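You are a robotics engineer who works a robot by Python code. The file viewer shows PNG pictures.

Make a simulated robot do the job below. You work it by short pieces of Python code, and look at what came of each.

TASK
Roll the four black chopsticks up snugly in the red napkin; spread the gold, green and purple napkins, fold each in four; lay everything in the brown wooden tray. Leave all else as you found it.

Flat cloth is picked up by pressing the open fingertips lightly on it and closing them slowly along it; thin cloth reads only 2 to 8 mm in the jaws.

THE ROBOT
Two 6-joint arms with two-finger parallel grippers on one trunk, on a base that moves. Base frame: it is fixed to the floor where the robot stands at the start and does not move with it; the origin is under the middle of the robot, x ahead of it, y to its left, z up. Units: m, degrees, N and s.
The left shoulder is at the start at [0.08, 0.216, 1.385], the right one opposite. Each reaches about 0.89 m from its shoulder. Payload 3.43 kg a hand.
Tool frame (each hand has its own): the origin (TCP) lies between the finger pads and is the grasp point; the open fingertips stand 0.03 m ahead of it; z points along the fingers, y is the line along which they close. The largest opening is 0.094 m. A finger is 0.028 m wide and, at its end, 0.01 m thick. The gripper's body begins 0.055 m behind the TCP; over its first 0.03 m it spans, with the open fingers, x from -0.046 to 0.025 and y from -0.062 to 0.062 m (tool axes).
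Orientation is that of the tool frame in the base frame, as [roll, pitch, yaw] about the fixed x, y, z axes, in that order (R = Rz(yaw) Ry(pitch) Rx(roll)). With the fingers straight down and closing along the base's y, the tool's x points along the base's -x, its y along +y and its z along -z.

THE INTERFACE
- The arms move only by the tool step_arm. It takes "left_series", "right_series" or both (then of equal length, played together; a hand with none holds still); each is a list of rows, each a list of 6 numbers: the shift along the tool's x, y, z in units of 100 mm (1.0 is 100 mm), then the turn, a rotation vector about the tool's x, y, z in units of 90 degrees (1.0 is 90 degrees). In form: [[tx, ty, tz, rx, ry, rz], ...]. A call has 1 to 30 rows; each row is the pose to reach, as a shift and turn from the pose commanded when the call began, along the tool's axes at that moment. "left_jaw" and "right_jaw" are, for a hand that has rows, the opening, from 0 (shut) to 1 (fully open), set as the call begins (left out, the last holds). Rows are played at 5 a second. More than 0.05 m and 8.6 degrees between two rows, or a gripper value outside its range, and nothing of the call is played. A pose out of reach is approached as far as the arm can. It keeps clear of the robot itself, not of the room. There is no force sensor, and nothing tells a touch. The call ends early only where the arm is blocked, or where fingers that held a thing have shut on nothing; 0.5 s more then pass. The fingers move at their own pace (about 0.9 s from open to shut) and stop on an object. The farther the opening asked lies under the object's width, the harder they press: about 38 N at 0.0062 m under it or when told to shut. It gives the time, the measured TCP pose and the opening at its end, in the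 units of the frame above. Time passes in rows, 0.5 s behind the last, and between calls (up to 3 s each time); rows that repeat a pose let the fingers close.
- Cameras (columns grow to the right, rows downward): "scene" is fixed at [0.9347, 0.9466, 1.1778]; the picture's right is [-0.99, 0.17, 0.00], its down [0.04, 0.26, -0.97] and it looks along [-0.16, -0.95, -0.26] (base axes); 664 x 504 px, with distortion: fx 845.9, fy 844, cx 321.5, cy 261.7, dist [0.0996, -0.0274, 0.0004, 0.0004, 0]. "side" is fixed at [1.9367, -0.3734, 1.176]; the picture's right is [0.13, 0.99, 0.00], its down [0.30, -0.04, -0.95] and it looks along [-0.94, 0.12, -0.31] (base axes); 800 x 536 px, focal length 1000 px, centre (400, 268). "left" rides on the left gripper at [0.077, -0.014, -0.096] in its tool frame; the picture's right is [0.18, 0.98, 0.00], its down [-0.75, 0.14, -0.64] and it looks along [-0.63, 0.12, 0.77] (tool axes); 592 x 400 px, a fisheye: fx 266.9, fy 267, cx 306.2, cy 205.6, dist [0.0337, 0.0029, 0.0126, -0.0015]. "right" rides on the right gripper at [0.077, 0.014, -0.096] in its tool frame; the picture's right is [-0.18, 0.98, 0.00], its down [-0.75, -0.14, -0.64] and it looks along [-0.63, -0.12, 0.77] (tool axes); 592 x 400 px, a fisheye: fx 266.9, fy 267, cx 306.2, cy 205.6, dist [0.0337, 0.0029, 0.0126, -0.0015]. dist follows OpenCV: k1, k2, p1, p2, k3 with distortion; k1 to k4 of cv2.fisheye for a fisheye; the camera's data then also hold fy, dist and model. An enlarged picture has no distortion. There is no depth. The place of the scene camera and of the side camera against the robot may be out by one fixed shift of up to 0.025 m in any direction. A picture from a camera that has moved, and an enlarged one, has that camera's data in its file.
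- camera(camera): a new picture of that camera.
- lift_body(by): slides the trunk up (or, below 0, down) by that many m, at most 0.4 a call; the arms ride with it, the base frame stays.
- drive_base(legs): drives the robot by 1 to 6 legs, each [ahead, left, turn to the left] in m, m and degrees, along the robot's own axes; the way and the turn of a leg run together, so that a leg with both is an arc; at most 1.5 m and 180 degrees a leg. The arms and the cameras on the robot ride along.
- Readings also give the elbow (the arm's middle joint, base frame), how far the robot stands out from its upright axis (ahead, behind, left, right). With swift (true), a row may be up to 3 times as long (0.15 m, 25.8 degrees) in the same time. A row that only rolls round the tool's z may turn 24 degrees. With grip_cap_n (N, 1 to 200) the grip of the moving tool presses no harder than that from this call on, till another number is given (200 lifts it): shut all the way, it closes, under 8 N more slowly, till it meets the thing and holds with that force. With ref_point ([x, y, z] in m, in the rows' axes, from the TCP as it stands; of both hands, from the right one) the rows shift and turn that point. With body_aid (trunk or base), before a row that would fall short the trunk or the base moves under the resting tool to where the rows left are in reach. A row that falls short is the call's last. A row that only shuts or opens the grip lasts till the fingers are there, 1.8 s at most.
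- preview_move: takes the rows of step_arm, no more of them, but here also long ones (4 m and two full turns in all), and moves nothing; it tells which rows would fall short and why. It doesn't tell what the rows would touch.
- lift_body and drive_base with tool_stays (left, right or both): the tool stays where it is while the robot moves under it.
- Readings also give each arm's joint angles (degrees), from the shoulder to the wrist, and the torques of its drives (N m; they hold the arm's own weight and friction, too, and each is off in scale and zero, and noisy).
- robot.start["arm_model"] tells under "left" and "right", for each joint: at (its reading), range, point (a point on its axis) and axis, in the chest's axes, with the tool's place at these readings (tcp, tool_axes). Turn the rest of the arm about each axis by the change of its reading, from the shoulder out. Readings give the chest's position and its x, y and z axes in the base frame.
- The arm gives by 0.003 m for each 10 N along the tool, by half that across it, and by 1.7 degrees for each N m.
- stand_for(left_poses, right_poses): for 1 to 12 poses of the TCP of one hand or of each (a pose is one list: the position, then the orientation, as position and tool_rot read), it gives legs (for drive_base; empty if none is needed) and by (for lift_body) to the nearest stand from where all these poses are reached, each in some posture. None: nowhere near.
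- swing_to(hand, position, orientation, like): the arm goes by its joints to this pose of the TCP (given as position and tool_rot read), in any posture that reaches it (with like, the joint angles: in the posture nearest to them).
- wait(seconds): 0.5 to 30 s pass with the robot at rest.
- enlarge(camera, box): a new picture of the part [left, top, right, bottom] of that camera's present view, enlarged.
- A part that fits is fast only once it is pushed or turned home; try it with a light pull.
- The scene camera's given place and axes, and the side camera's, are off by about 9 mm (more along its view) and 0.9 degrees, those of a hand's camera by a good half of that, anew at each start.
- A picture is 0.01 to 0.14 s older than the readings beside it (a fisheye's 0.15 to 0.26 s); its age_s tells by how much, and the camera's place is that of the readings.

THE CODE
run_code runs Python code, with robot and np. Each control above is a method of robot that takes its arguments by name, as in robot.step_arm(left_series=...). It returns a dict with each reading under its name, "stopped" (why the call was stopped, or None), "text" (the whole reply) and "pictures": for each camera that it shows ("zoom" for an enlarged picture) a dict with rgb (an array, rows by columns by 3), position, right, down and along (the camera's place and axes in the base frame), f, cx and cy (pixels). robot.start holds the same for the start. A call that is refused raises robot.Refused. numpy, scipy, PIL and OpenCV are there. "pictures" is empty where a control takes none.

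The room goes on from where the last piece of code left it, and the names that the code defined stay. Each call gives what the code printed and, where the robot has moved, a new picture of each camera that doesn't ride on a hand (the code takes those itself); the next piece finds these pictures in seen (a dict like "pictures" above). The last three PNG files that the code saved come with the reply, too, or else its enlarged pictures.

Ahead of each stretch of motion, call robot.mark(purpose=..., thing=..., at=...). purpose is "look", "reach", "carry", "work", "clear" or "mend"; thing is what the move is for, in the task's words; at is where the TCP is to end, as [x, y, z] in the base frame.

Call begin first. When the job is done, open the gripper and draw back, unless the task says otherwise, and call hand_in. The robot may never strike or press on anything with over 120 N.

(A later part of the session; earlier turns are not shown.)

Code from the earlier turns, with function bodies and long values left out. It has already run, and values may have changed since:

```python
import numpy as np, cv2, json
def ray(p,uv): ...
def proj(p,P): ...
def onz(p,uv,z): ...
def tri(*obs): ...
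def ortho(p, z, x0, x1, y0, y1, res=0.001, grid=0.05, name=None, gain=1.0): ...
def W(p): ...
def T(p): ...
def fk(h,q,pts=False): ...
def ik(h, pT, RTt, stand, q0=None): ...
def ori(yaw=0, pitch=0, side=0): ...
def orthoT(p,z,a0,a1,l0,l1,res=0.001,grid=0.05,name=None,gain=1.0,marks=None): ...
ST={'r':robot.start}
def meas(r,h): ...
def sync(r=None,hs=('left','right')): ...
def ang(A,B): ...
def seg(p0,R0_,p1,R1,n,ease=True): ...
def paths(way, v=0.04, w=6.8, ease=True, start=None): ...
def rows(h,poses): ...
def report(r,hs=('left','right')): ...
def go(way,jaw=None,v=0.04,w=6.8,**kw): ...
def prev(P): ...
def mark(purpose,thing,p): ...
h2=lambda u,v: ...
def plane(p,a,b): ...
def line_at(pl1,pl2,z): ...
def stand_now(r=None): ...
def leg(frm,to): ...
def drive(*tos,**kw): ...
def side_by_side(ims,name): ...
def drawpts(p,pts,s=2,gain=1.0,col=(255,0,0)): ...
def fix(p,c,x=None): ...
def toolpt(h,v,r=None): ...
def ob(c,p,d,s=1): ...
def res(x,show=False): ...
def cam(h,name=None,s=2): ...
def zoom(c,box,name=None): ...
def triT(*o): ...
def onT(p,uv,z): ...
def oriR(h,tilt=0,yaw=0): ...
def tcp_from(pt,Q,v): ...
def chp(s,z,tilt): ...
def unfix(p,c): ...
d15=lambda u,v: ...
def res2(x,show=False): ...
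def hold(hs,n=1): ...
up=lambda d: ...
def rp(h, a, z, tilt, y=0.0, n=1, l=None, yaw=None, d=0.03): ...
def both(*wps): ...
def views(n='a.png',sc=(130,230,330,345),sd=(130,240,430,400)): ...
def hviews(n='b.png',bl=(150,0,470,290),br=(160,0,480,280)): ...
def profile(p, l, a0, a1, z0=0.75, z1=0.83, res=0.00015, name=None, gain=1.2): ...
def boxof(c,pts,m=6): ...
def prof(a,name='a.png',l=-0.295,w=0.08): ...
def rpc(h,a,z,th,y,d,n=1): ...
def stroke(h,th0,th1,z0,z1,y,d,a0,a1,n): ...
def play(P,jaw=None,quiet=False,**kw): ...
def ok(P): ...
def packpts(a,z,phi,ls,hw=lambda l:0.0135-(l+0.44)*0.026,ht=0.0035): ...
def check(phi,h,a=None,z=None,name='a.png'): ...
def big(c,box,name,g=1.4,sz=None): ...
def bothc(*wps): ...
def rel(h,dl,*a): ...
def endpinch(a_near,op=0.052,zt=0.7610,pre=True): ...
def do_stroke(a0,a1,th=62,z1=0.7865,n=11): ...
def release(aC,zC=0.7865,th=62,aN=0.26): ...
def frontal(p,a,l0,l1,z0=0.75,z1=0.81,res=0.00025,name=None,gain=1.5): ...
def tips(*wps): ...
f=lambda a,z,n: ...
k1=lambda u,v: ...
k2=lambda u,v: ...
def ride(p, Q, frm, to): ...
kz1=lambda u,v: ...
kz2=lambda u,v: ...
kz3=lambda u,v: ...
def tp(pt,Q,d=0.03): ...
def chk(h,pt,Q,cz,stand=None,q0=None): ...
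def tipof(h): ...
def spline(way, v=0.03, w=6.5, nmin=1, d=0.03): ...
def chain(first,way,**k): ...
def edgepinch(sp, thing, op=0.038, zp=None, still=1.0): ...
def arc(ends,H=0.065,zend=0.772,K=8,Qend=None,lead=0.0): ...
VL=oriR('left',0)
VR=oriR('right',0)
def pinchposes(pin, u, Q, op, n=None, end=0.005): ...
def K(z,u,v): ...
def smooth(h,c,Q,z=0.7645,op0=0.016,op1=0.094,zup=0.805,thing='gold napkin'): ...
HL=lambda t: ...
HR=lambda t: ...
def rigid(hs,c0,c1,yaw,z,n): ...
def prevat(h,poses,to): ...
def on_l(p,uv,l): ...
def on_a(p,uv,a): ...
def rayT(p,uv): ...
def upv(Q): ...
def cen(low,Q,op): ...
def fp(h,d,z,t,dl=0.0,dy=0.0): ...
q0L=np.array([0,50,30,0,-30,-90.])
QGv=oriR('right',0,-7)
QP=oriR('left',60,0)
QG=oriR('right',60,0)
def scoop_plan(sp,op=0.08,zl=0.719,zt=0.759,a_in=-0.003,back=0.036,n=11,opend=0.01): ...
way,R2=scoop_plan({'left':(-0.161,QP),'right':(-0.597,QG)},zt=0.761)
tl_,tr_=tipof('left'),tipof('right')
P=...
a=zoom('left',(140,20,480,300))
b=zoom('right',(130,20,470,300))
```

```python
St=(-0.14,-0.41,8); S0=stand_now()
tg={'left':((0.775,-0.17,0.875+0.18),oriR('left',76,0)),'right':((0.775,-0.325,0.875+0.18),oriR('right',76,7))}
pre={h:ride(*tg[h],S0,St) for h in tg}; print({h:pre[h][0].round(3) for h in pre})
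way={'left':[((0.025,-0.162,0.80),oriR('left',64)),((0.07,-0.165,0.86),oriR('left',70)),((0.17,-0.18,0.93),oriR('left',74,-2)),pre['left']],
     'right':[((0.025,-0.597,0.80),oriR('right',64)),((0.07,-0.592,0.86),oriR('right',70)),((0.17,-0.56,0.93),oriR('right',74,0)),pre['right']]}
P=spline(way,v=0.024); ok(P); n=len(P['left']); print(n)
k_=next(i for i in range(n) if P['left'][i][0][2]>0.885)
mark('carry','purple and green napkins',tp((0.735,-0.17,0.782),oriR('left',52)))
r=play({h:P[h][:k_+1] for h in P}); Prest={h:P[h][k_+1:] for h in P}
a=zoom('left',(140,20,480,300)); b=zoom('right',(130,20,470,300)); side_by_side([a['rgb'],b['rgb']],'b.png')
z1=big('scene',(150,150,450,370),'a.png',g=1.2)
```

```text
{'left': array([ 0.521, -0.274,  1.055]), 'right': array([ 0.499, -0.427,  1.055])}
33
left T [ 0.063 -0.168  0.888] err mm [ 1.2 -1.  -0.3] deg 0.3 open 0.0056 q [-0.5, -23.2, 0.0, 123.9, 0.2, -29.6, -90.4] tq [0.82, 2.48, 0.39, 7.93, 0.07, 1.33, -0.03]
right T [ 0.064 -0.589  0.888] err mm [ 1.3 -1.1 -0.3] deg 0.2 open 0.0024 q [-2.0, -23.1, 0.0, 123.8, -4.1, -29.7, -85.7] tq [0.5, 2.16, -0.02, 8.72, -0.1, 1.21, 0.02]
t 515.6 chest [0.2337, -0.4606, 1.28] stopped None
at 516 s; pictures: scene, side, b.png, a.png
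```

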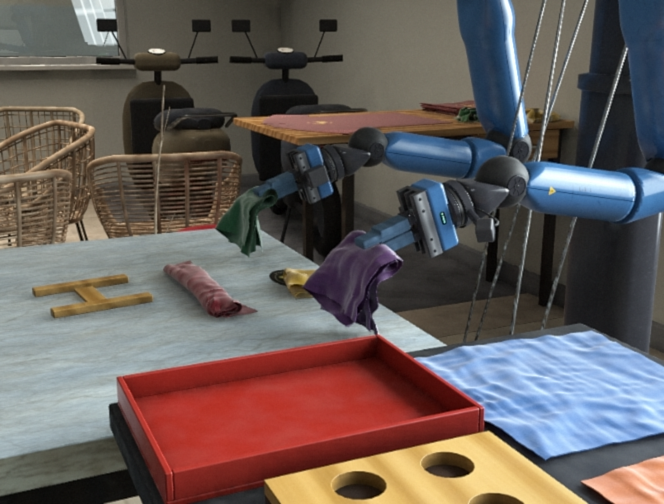

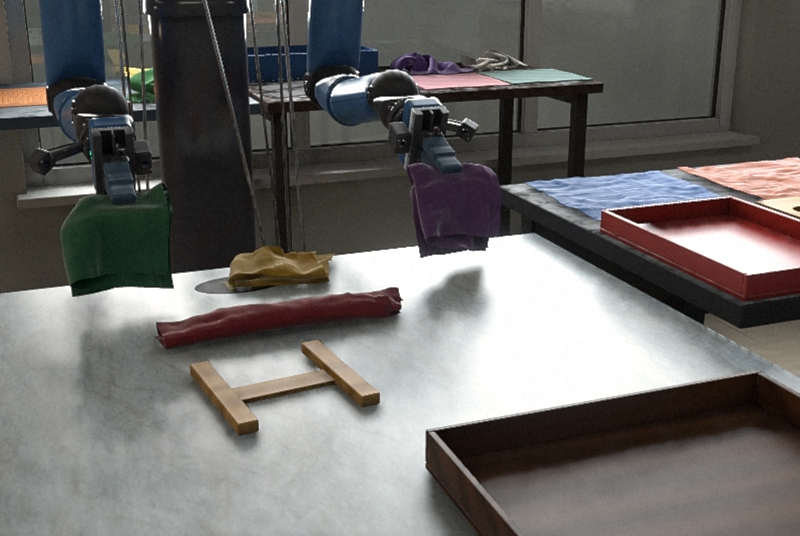

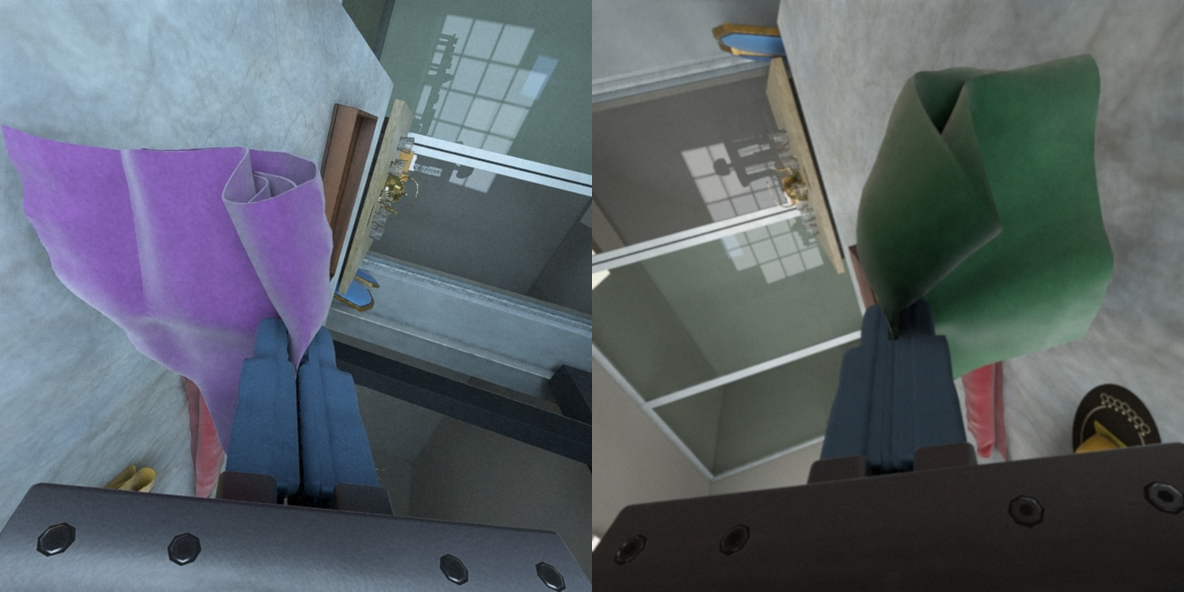

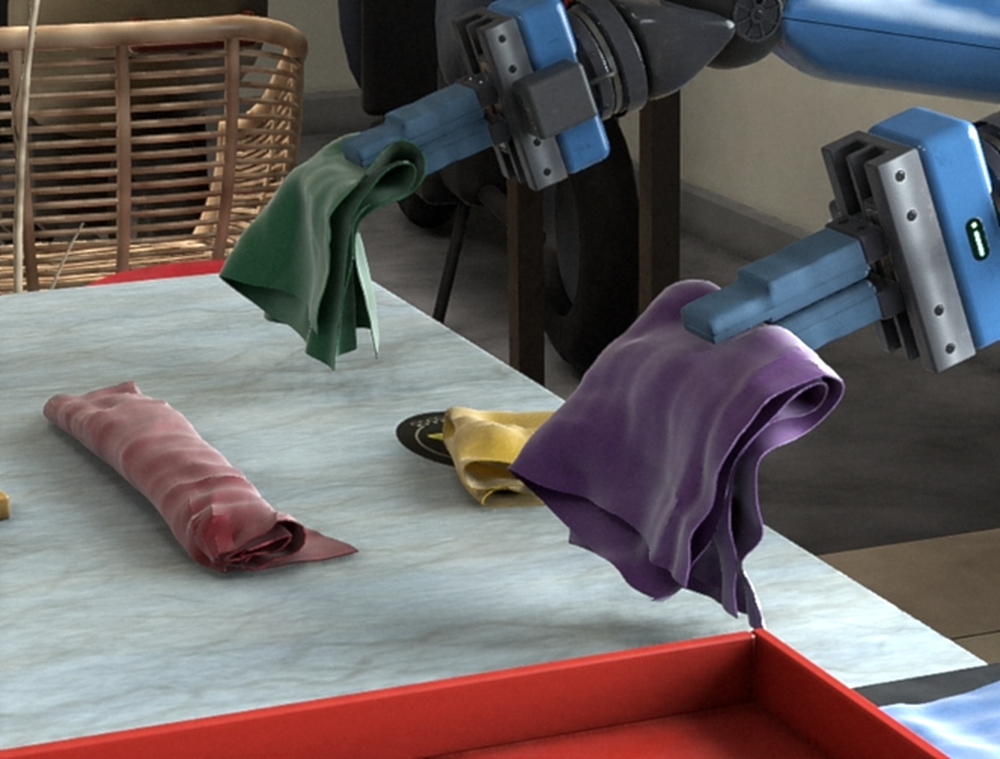

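```python
tg={'left':((0.80,-0.17,0.90+0.21),oriR('left',85,0)),'right':((0.795,-0.325,0.90+0.21),oriR('right',85,7))}
for h in tg: print(chk(h,np.array(tg[h][0])-[0,0,0.21],tg[h][1],1.07,St+(1.07,),q0L), chk(h,np.array(tg[h][0])-[0,0,0.245],tg[h][1],1.07,St+(1.07,),q0L))
pre={h:ride(*tg[h],S0,St) for h in tg}
way={'left':[((0.19,-0.185,0.95),oriR('left',75,-2)),pre['left']],'right':[((0.19,-0.555,0.95),oriR('right',75,0)),pre['right']]}
P=spline(way,v=0.028); ok(P); r=play(P)
r=drive(St); report(r)
if not r['stopped']:
    r=robot.lift_body(by=1.16-r['chest position'][2]); ST['r']=r; sync(r); report(r)
pl=cam('left','l.png'); pr=cam('right','r.png')
```

```text
(array([ -7.,  62.,  32.,   8.,  -9., -98.]), 0.0, array([ 0.25, -0.18,  0.93])) (array([  -7.,   65.,   20.,   82.,   -1., -172.]), 0.3, array([ 0.25, -0.18,  0.95]))
(array([-16.,  58.,  40., -52., -21., -39.]), 0.0, array([ 0.27, -0.48,  0.91])) (array([-16.,  59.,  33., -68., -18., -21.]), 0.0, array([ 0.27, -0.48,  0.91]))
left T [ 0.517 -0.274  1.112] err mm [ 0.6 -0.7 -0.5] deg 0.2 open 0.0056 q [-6.9, 64.2, 0.0, 27.9, 10.7, -7.4, -100.8] tq [0.82, 27.18, 0.19, 8.15, -0.06, 1.19, 0.0]
right T [ 0.49  -0.432  1.113] err mm [ 0.9 -1.9  0.2] deg 0.3 open 0.0024 q [-15.0, 59.0, 0.0, 38.8, -51.8, -20.6, -38.2] tq [0.3, 25.51, 0.11, 8.79, -0.38, 0.8, -0.01]
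t 522.9 chest [0.2333, -0.4607, 1.28] stopped None
legs [[ 0.276 -0.048  8.2  ]] stand [-0.142 -0.409  8.2    1.28 ] stopped None
left T [ 0.775 -0.168  1.111] err mm [0. 0. 0.] deg 0.0 open 0.0056 q [-7.0, 64.3, 0.0, 27.7, 10.8, -7.3, -100.9] tq [0.34, 27.26, 0.36, 8.04, 0.08, 1.22, -0.02]
right T [ 0.77  -0.327  1.112] err mm [0. 0. 0.] deg 0.0 open 0.0024 q [-15.0, 58.9, 0.0, 38.7, -53.1, -20.3, -37.2] tq [0.25, 25.95, 0.07, 8.6, -0.55, 0.76, 0.07]
t 526.6 chest [0.5144, -0.4219, 1.28] stopped None
left T [ 0.773 -0.168  0.993] err mm [0. 0. 0.] deg 0.0 open 0.0056 q [-6.9, 64.3, 0.0, 27.8, 11.0, -7.3, -101.1] tq [0.34, 27.12, 0.45, 7.74, 0.06, 1.39, -0.03]
right T [ 0.768 -0.327  0.994] err mm [0. 0. 0.] deg 0.0 open 0.0024 q [-15.1, 59.0, 0.0, 38.6, -53.2, -20.3, -37.1] tq [0.21, 25.66, 0.21, 8.13, -0.56, 0.98, 0.09]
t 528.7 chest [0.5125, -0.4227, 1.1604] stopped None
at 530 s; pictures: scene, side, l.png, r.png
```

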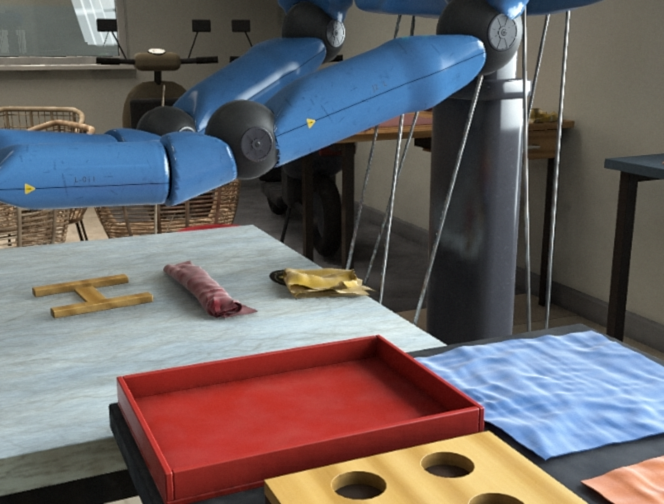

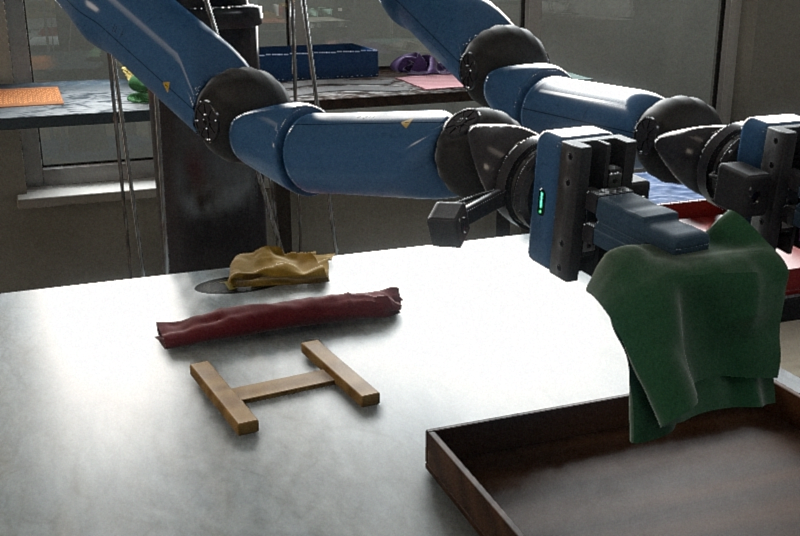

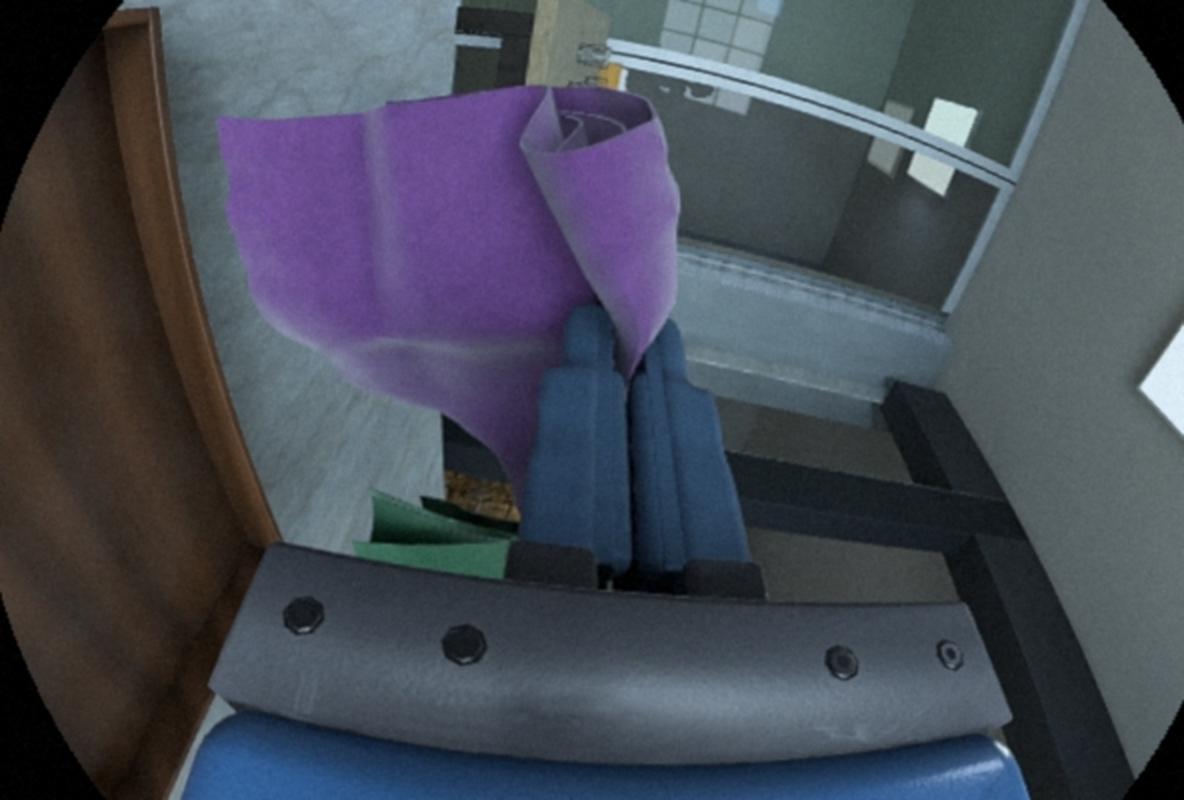

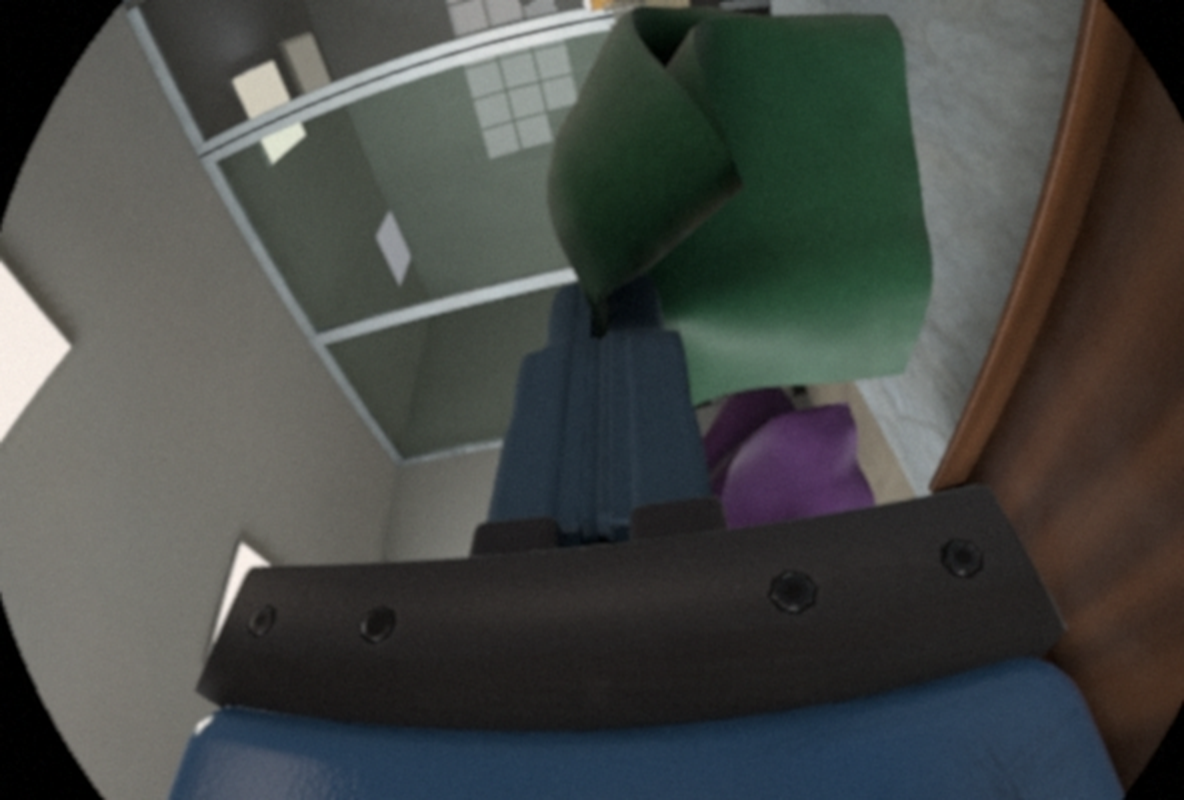

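```python
A=orthoT(pl,0.793,0.68,0.95,-0.46,-0.03,res=0.0007,grid=0.05,gain=1.6); B=orthoT(pr,0.793,0.68,0.95,-0.46,-0.03,res=0.0007,grid=0.05,gain=1.8)
side_by_side([np.array(A),np.array(B)],'o.png')
z=zoom('side',(400,250,800,536)); orthoT(z,0.793,0.55,0.95,-0.46,-0.03,res=0.0007,grid=0.05,gain=1.6,name='s.png')
```

```text
at 531 s; pictures: o.png, s.png
```

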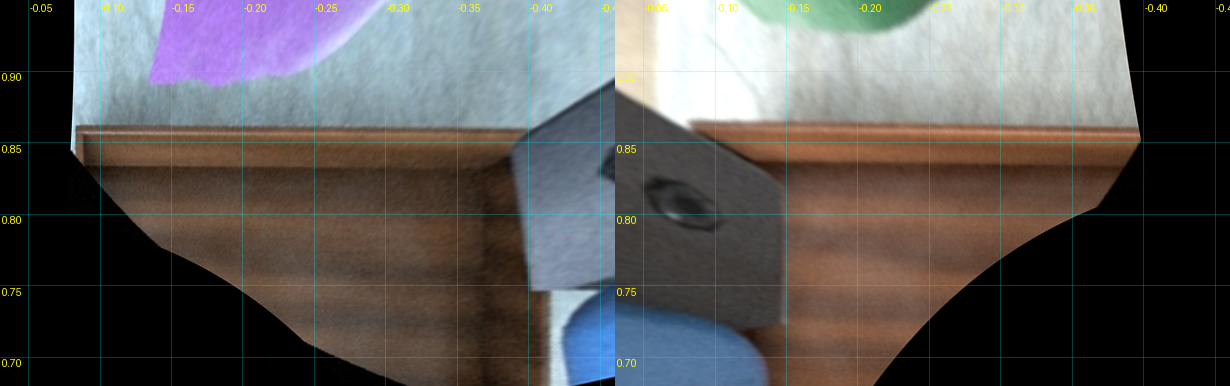

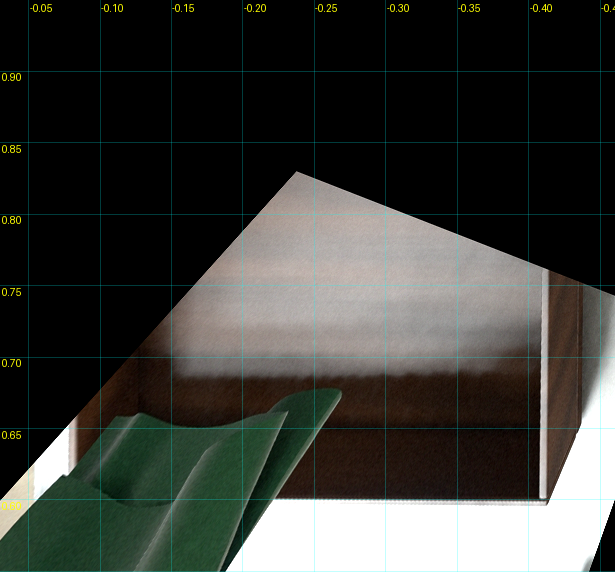

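```python
mark('carry','purple and green napkins',tp((0.735,-0.17,0.782),oriR('left',48)))
r=robot.lift_body(by=1.05-ST['r']['chest position'][2]); ST['r']=r; sync(r); report(r); print(tipof('left'),tipof('right'))
LL={'left':(-0.169,0),'right':(-0.326,7)}
def lp(h,a_,z_,t_): return ((a_,LL[h][0],z_),oriR(h,t_,LL[h][1]))
wp=[(0.798,0.868,81),(0.765,0.845,69),(0.728,0.815,53),(0.70,0.792,42)]
P=spline({h:[lp(h,*w_) for w_ in wp] for h in LL},v=0.012,w=4); ok(P); print(len(P['left']))
a=zoom('left',(20,20,420,300)); b=zoom('right',(190,0,590,280)); side_by_side([a['rgb'],b['rgb']],'c.png')
r=play(P)
a=zoom('left',(100,0,500,280)); b=zoom('right',(110,0,510,280)); side_by_side([a['rgb'],b['rgb']],'b.png')
z=big('side',(400,250,800,536),'a.png',g=1.6)
```

```text
left T [ 0.773 -0.168  0.883] err mm [0. 0. 0.] deg 0.0 open 0.0056 q [-6.9, 64.6, 0.0, 27.4, 11.2, -7.1, -101.3] tq [0.09, 27.55, 0.32, 7.78, -0.08, 1.38, 0.04]
right T [ 0.768 -0.328  0.883] err mm [0. 0. 0.] deg 0.0 open 0.0024 q [-15.0, 58.8, 0.0, 38.9, -52.8, -20.4, -37.6] tq [0.26, 25.69, -0.02, 8.77, -0.46, 0.95, -0.01]
t 532.5 chest [0.5124, -0.4227, 1.0495] stopped None
[ 0.803 -0.168  0.88 ] [ 0.798 -0.324  0.881]
15
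left T [ 0.68  -0.169  0.814] err mm [ 0.3 -0.  -0.5] deg 0.2 open 0.0056 q [-7.0, 57.6, 0.0, 53.5, 1.0, -69.2, -91.2] tq [0.98, 26.53, 0.46, 7.32, -0.02, 0.87, -0.01]
right T [ 0.681 -0.328  0.813] err mm [ 1.   0.6 -0.9] deg 0.2 open 0.0024 q [-16.4, 57.1, 0.0, 54.5, -12.1, -71.5, -72.8] tq [0.17, 25.02, 0.04, 8.47, -0.28, 0.92, 0.08]
t 536.9 chest [0.5129, -0.4225, 1.0495] stopped None
at 538 s; pictures: scene, side, c.png, b.png, a.png
```

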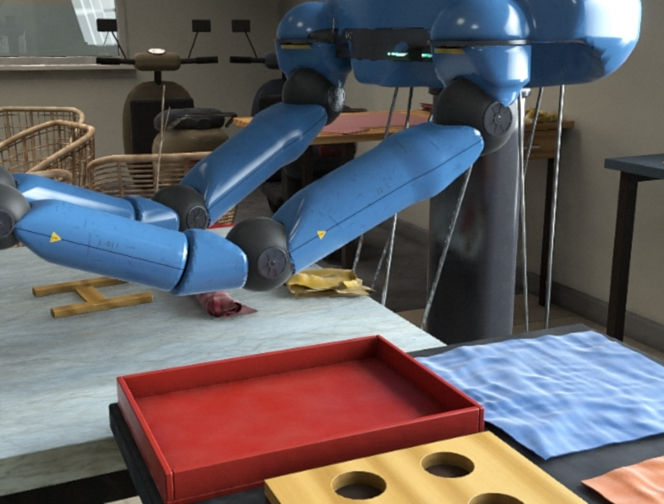

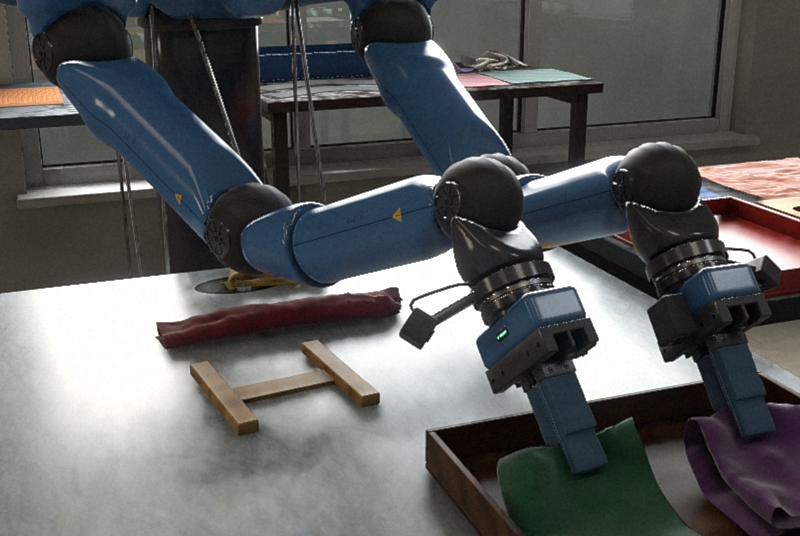

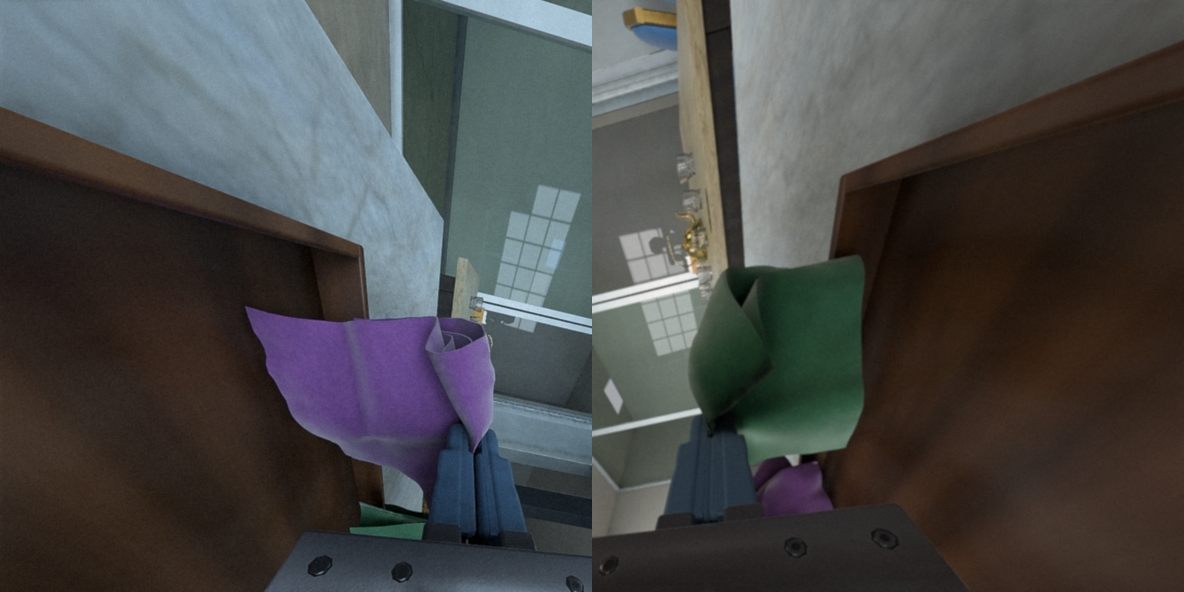

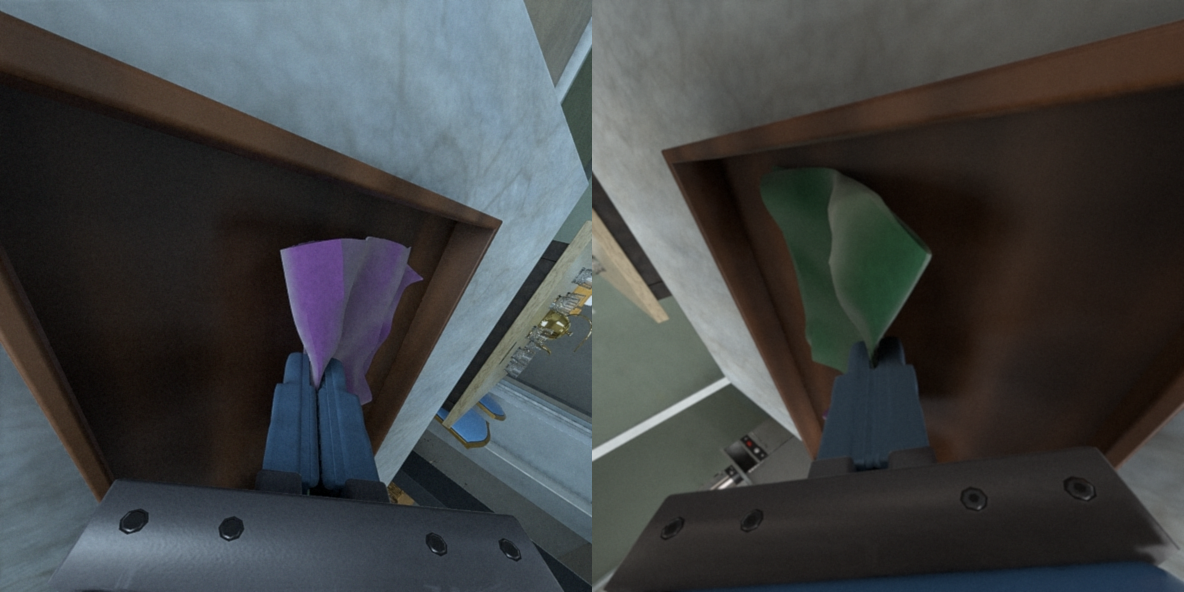

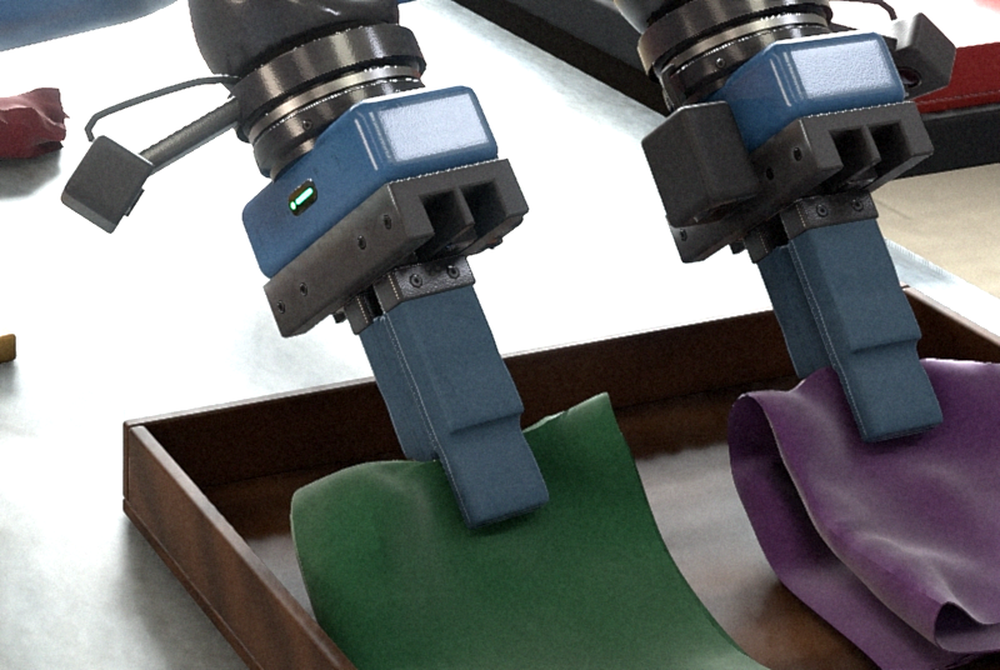

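```python
for uv in ((410,247),(423,280),(366,402)): print('purple',onT(a,uv,0.770))
print('far-left rim corner',onT(a,(500,221),0.793),'floor corner',onT(a,(455,226),0.764))
for uv in ((761,185),(775,168),(812,358)): print('green',onT(b,(uv[0]-592,uv[1]),0.772))
print('far-right rim corner',onT(b,(664-592,151),0.793),'floor corner',onT(b,(722-592,160),0.764))
print(T(ST['r']['left_elbow']),T(ST['r']['right_elbow']))
```

```text
purple [[ 0.795 -0.108  0.77 ]]
purple [[ 0.836 -0.13   0.77 ]]
purple [[ 0.824 -0.254  0.77 ]]
far-left rim corner [[ 0.868 -0.083  0.793]] floor corner [[ 0.865 -0.092  0.764]]
green [[ 0.8   -0.398  0.772]]
green [[ 0.78  -0.404  0.772]]
green [[ 0.807 -0.276  0.772]]
far-right rim corner [[ 0.863 -0.418  0.793]] floor corner [[ 0.854 -0.411  0.764]]
[ 0.234 -0.175  0.887] [ 0.264 -0.474  0.884]
at 538 s; pictures: none, as the robot has not moved
```

```python
LL={'left':(-0.169,0),'right':(-0.316,7)}
P=spline({h:[lp(h,0.738,0.789,42)] for h in LL},v=0.01); ok(P); play(P,quiet=True)
mark('clear','purple and green napkins',tp((0.69,-0.169,0.85),oriR('left',45)))
play(hold(('left','right'),2),{'left':0.046,'right':0.046},quiet=True)
def lp2(h,a_,z_,t_):
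    p,Q=lp(h,a_,z_,t_); return ((p[0],p[1]+(a_-0.738)*np.tan(np.radians(LL[h][1])),p[2]),Q)
P=spline({h:[lp2(h,0.708,0.79,38),lp2(h,0.696,0.805,38),lp2(h,0.705,0.85,46)] for h in LL},v=0.012); ok(P)
r=play(P)
pl=cam('left'); pr=cam('right')
a=zoom('left',(60,0,460,280)); b=zoom('right',(150,0,550,280)); side_by_side([a['rgb'],b['rgb']],'b.png')
z=big('side',(400,250,800,536),'a.png',g=1.6)
```

```text
left T [ 0.684 -0.17   0.87 ] err mm [ 0.3 -0.8 -1. ] deg 0.2 open 0.0456 q [-7.1, 59.4, 0.0, 58.5, 0.9, -72.1, -91.0] tq [0.44, 25.57, 0.51, 7.58, -0.04, 0.96, -0.01]
right T [ 0.684 -0.322  0.871] err mm [ 0.9  0.6 -0.3] deg 0.3 open 0.0464 q [-17.1, 59.6, 0.0, 58.2, -13.7, -74.0, -73.0] tq [0.13, 25.42, -0.1, 7.28, -0.39, 0.88, 0.06]
t 545.5 chest [0.5129, -0.4225, 1.0495] stopped None
at 546 s; pictures: scene, side, b.png, a.png
```

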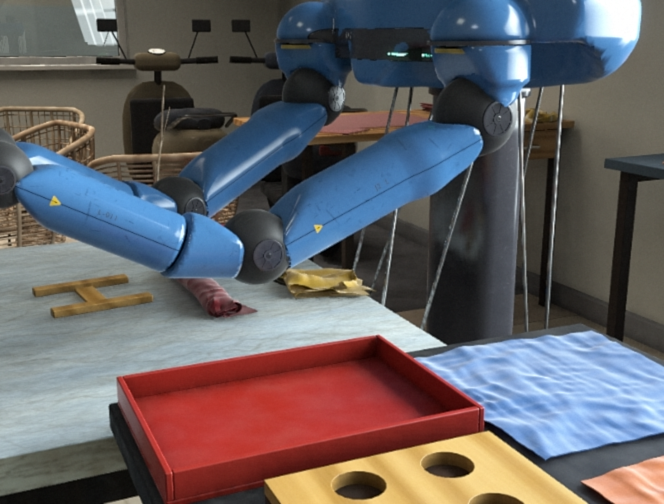

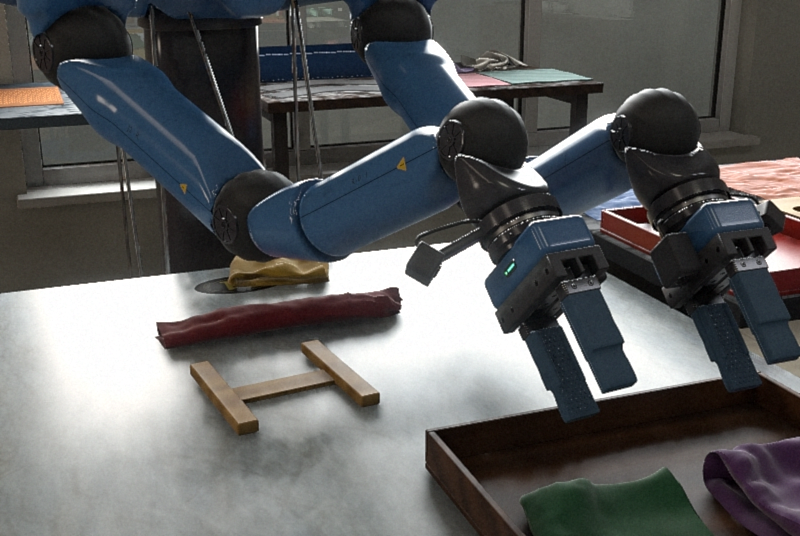

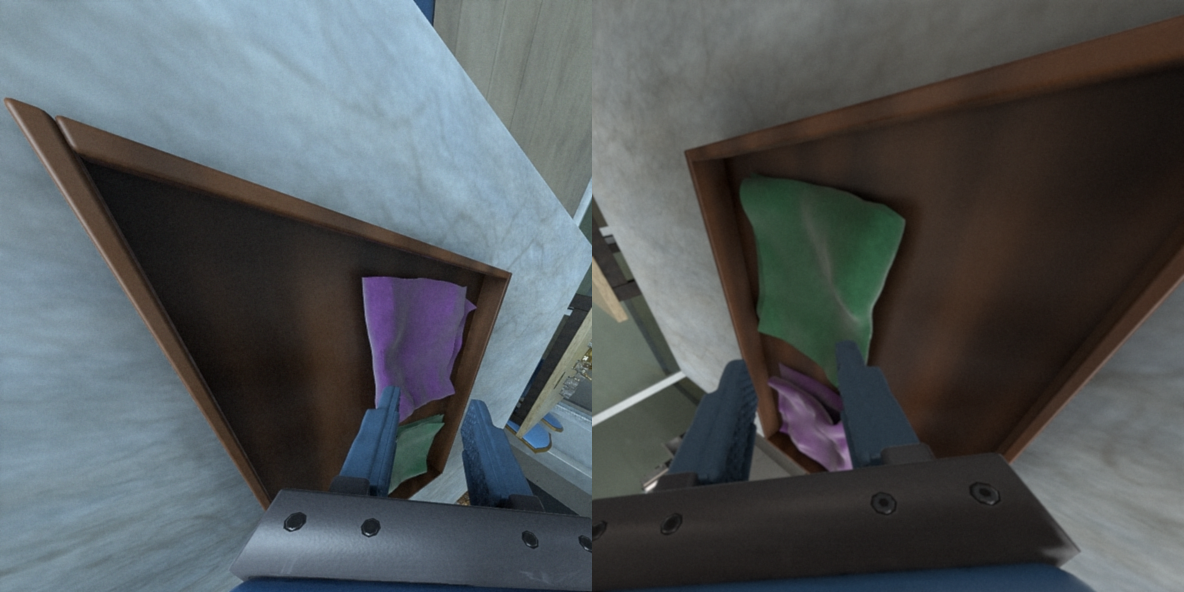

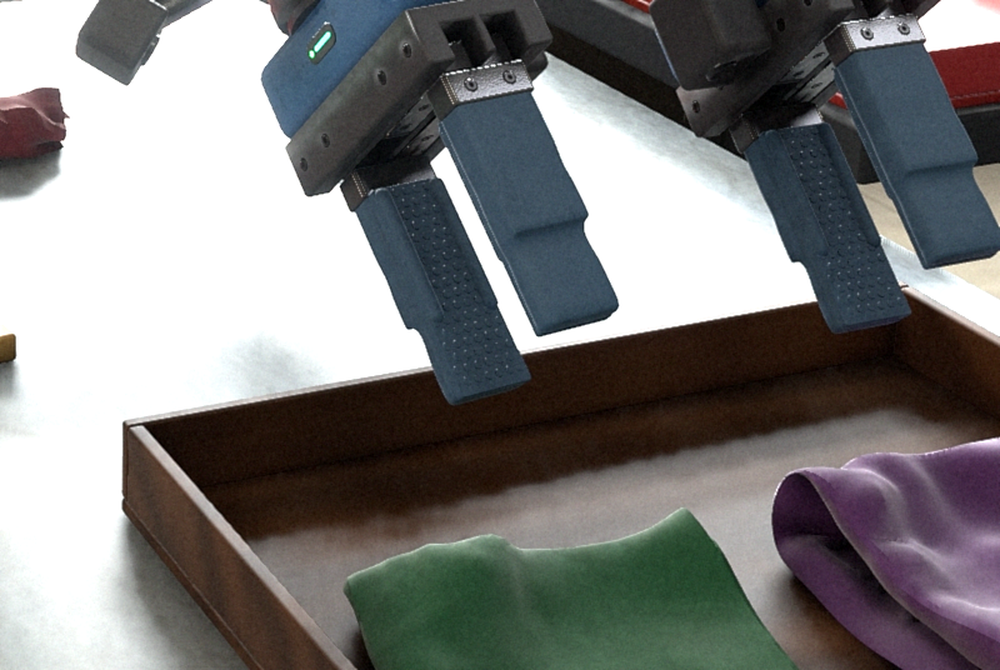

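```python
A=orthoT(pl,0.772,0.58,0.90,-0.44,-0.06,res=0.0006,grid=0.05,gain=1.6); B=orthoT(pr,0.772,0.58,0.90,-0.44,-0.06,res=0.0006,grid=0.05,gain=1.8)
side_by_side([np.array(A),np.array(B)],'o.png')
z=big('scene',(275,255,380,305),'a.png',g=1.2)
z2=big('side',(200,235,350,310),'b.png',g=1.4)
```

```text
at 546 s; pictures: o.png, a.png, b.png
```

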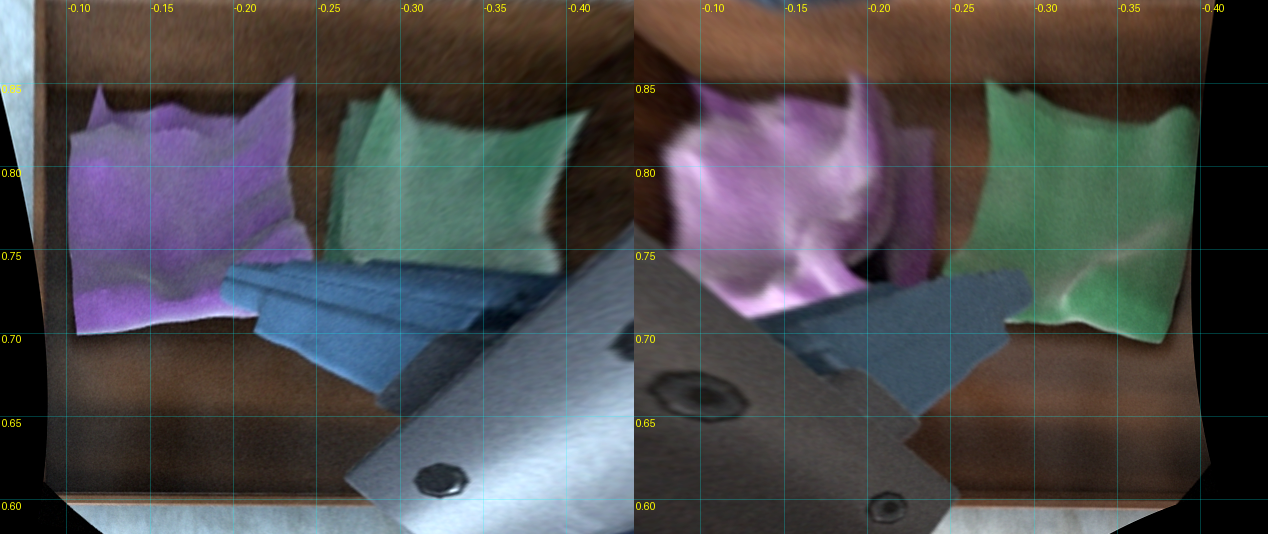

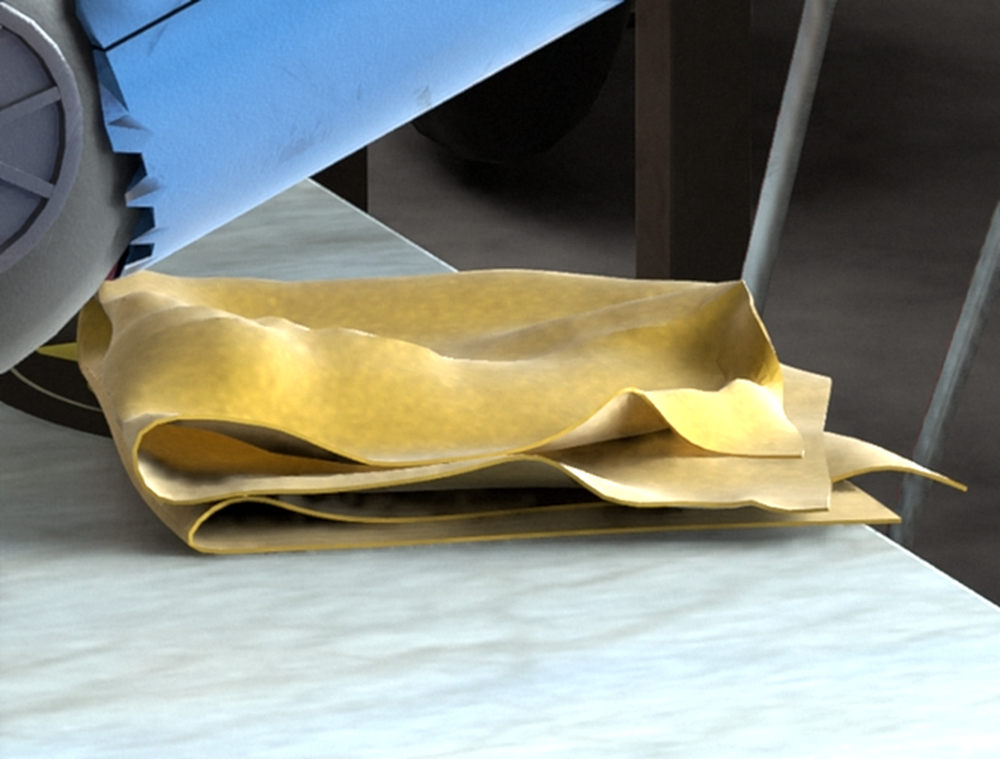

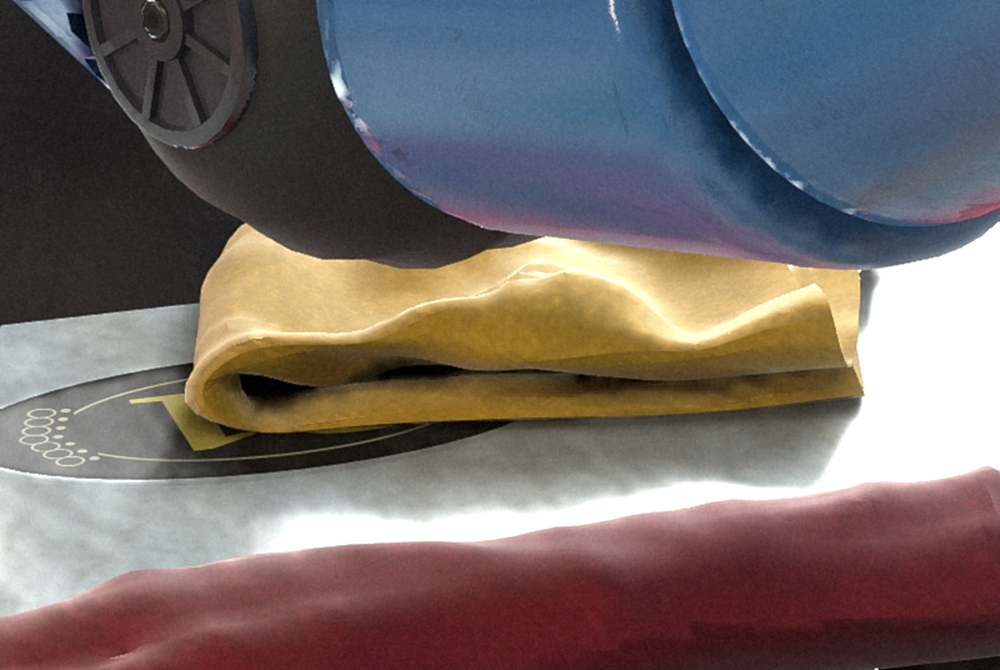

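```python
mark('reach','gold napkin',tp((0.051,-0.385,0.762),ori(165)))
r=robot.lift_body(by=1.28-ST['r']['chest position'][2]); ST['r']=r; sync(r)
pl=cam('left'); pr=cam('right')
A=orthoT(pl,0.775,0.58,0.90,-0.44,-0.06,res=0.0006,grid=0.05,gain=1.6); B=orthoT(pr,0.775,0.58,0.90,-0.44,-0.06,res=0.0006,grid=0.05,gain=1.8)
side_by_side([np.array(A),np.array(B)],'t.png')
r=drive((-0.42,-0.38,0)); report(r); print(tipof('left'),tipof('right'))
S0=stand_now()
Qa=ori(165)
way={'right':[((0.25,-0.42,0.93),ori(120,28)),((0.10,-0.392,0.84),ori(155,12)),((0.055,-0.386,0.812),ori(165,5))]}
P=spline(way,v=0.04,w=7.5)
prev({'right':P['right']+[(tp((0.051,-0.385,0.761),Qa),Qa),(tp((0.046,-0.385,0.761),ori(130)),ori(130)),(tp((0.042,-0.39,0.761),VR),VR)]+[(tp(p,Q),Q) for p,Q in [((0.0,-0.39,0.83),oriR('right',35)),((-0.04,-0.39,0.80),oriR('right',58)),((-0.02,-0.39,0.755),oriR('right',60)),((0.017,-0.39,0.754),oriR('right',60)),((0.07,-0.39,0.86),oriR('right',70))]]})
```

```text
legs [[-0.275  0.049 -8.2  ]] stand [-0.421 -0.38   0.     1.28 ] stopped None
left T [ 0.426 -0.26   1.101] err mm [0. 0. 0.] deg 0.0 open 0.0456 q [-7.0, 59.3, 0.0, 58.7, 0.8, -72.1, -91.1] tq [0.71, 25.73, 0.29, 7.22, 0.01, 0.96, 0.02]
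right T [ 0.406 -0.412  1.101] err mm [0. 0. 0.] deg 0.0 open 0.0464 q [-17.1, 59.7, 0.0, 58.2, -13.6, -74.0, -73.0] tq [0.27, 24.66, 0.21, 7.59, -0.38, 0.95, 0.08]
t 551.8 chest [0.2311, -0.4601, 1.2798] stopped None
[ 0.448 -0.263  1.08 ] [ 0.427 -0.412  1.08 ]
every row is in reach
at 552 s; pictures: scene, side, t.png
```

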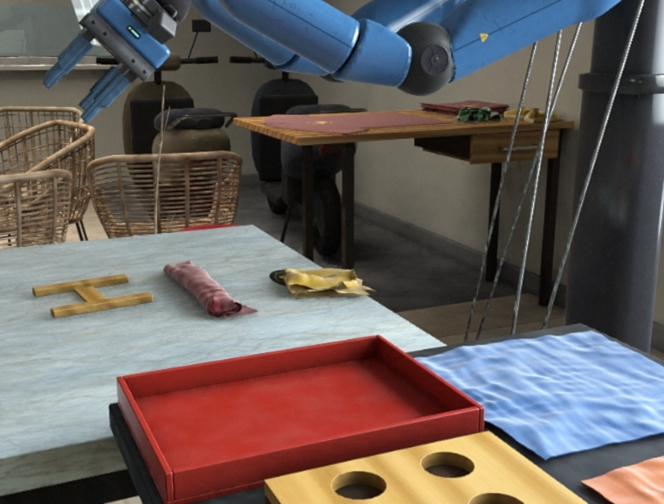

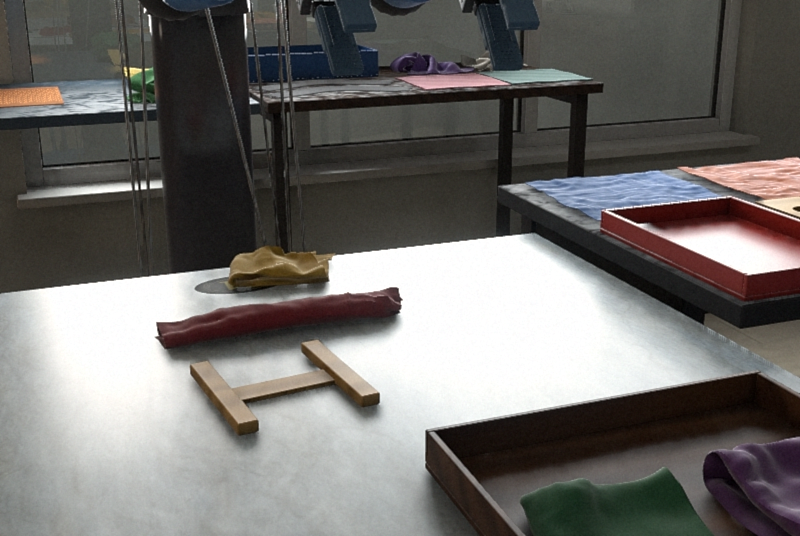

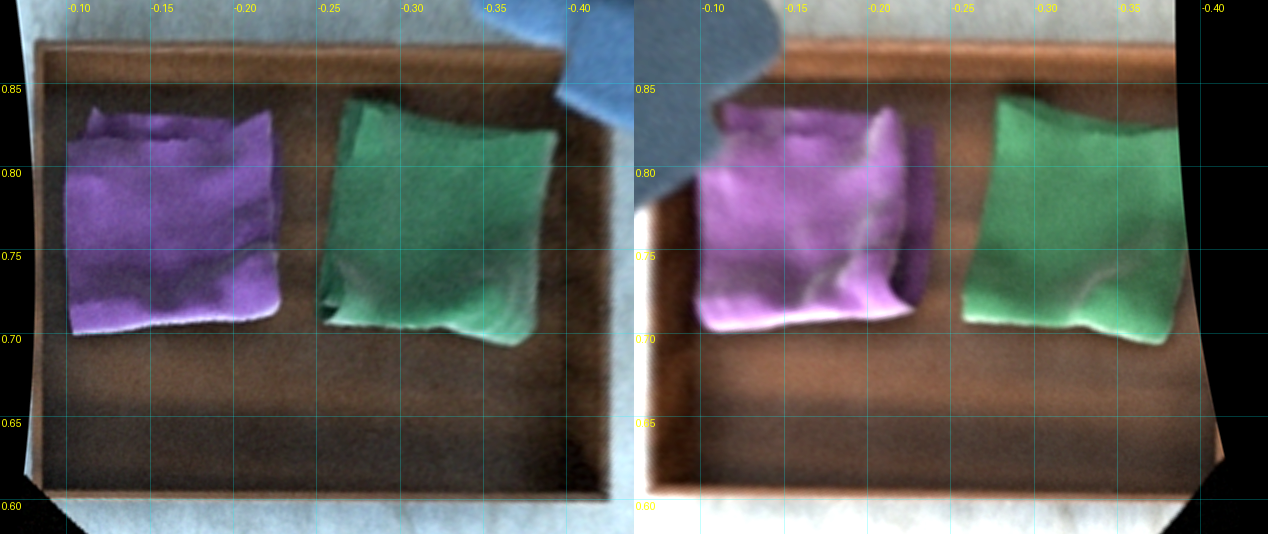

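```python
ok(P); r=play(P,{'right':0.042})
pr=cam('right','r.png'); orthoT(pr,0.772,-0.08,0.2,-0.54,-0.26,res=0.0004,grid=0.05,gain=1.4,name='o.png')
```

```text
right T [ 0.052 -0.386  0.842] err mm [-0.2 -0.4 -0.4] deg 0.3 open 0.0424 q [-28.9, 14.9, 0.0, 101.3, -2.8, -111.7, -137.4] tq [0.39, 13.03, 0.17, 7.14, -0.12, 0.11, 0.04]
t 555.4 chest [0.2317, -0.4599, 1.2798] stopped None
at 555 s; pictures: scene, side, r.png, o.png
```

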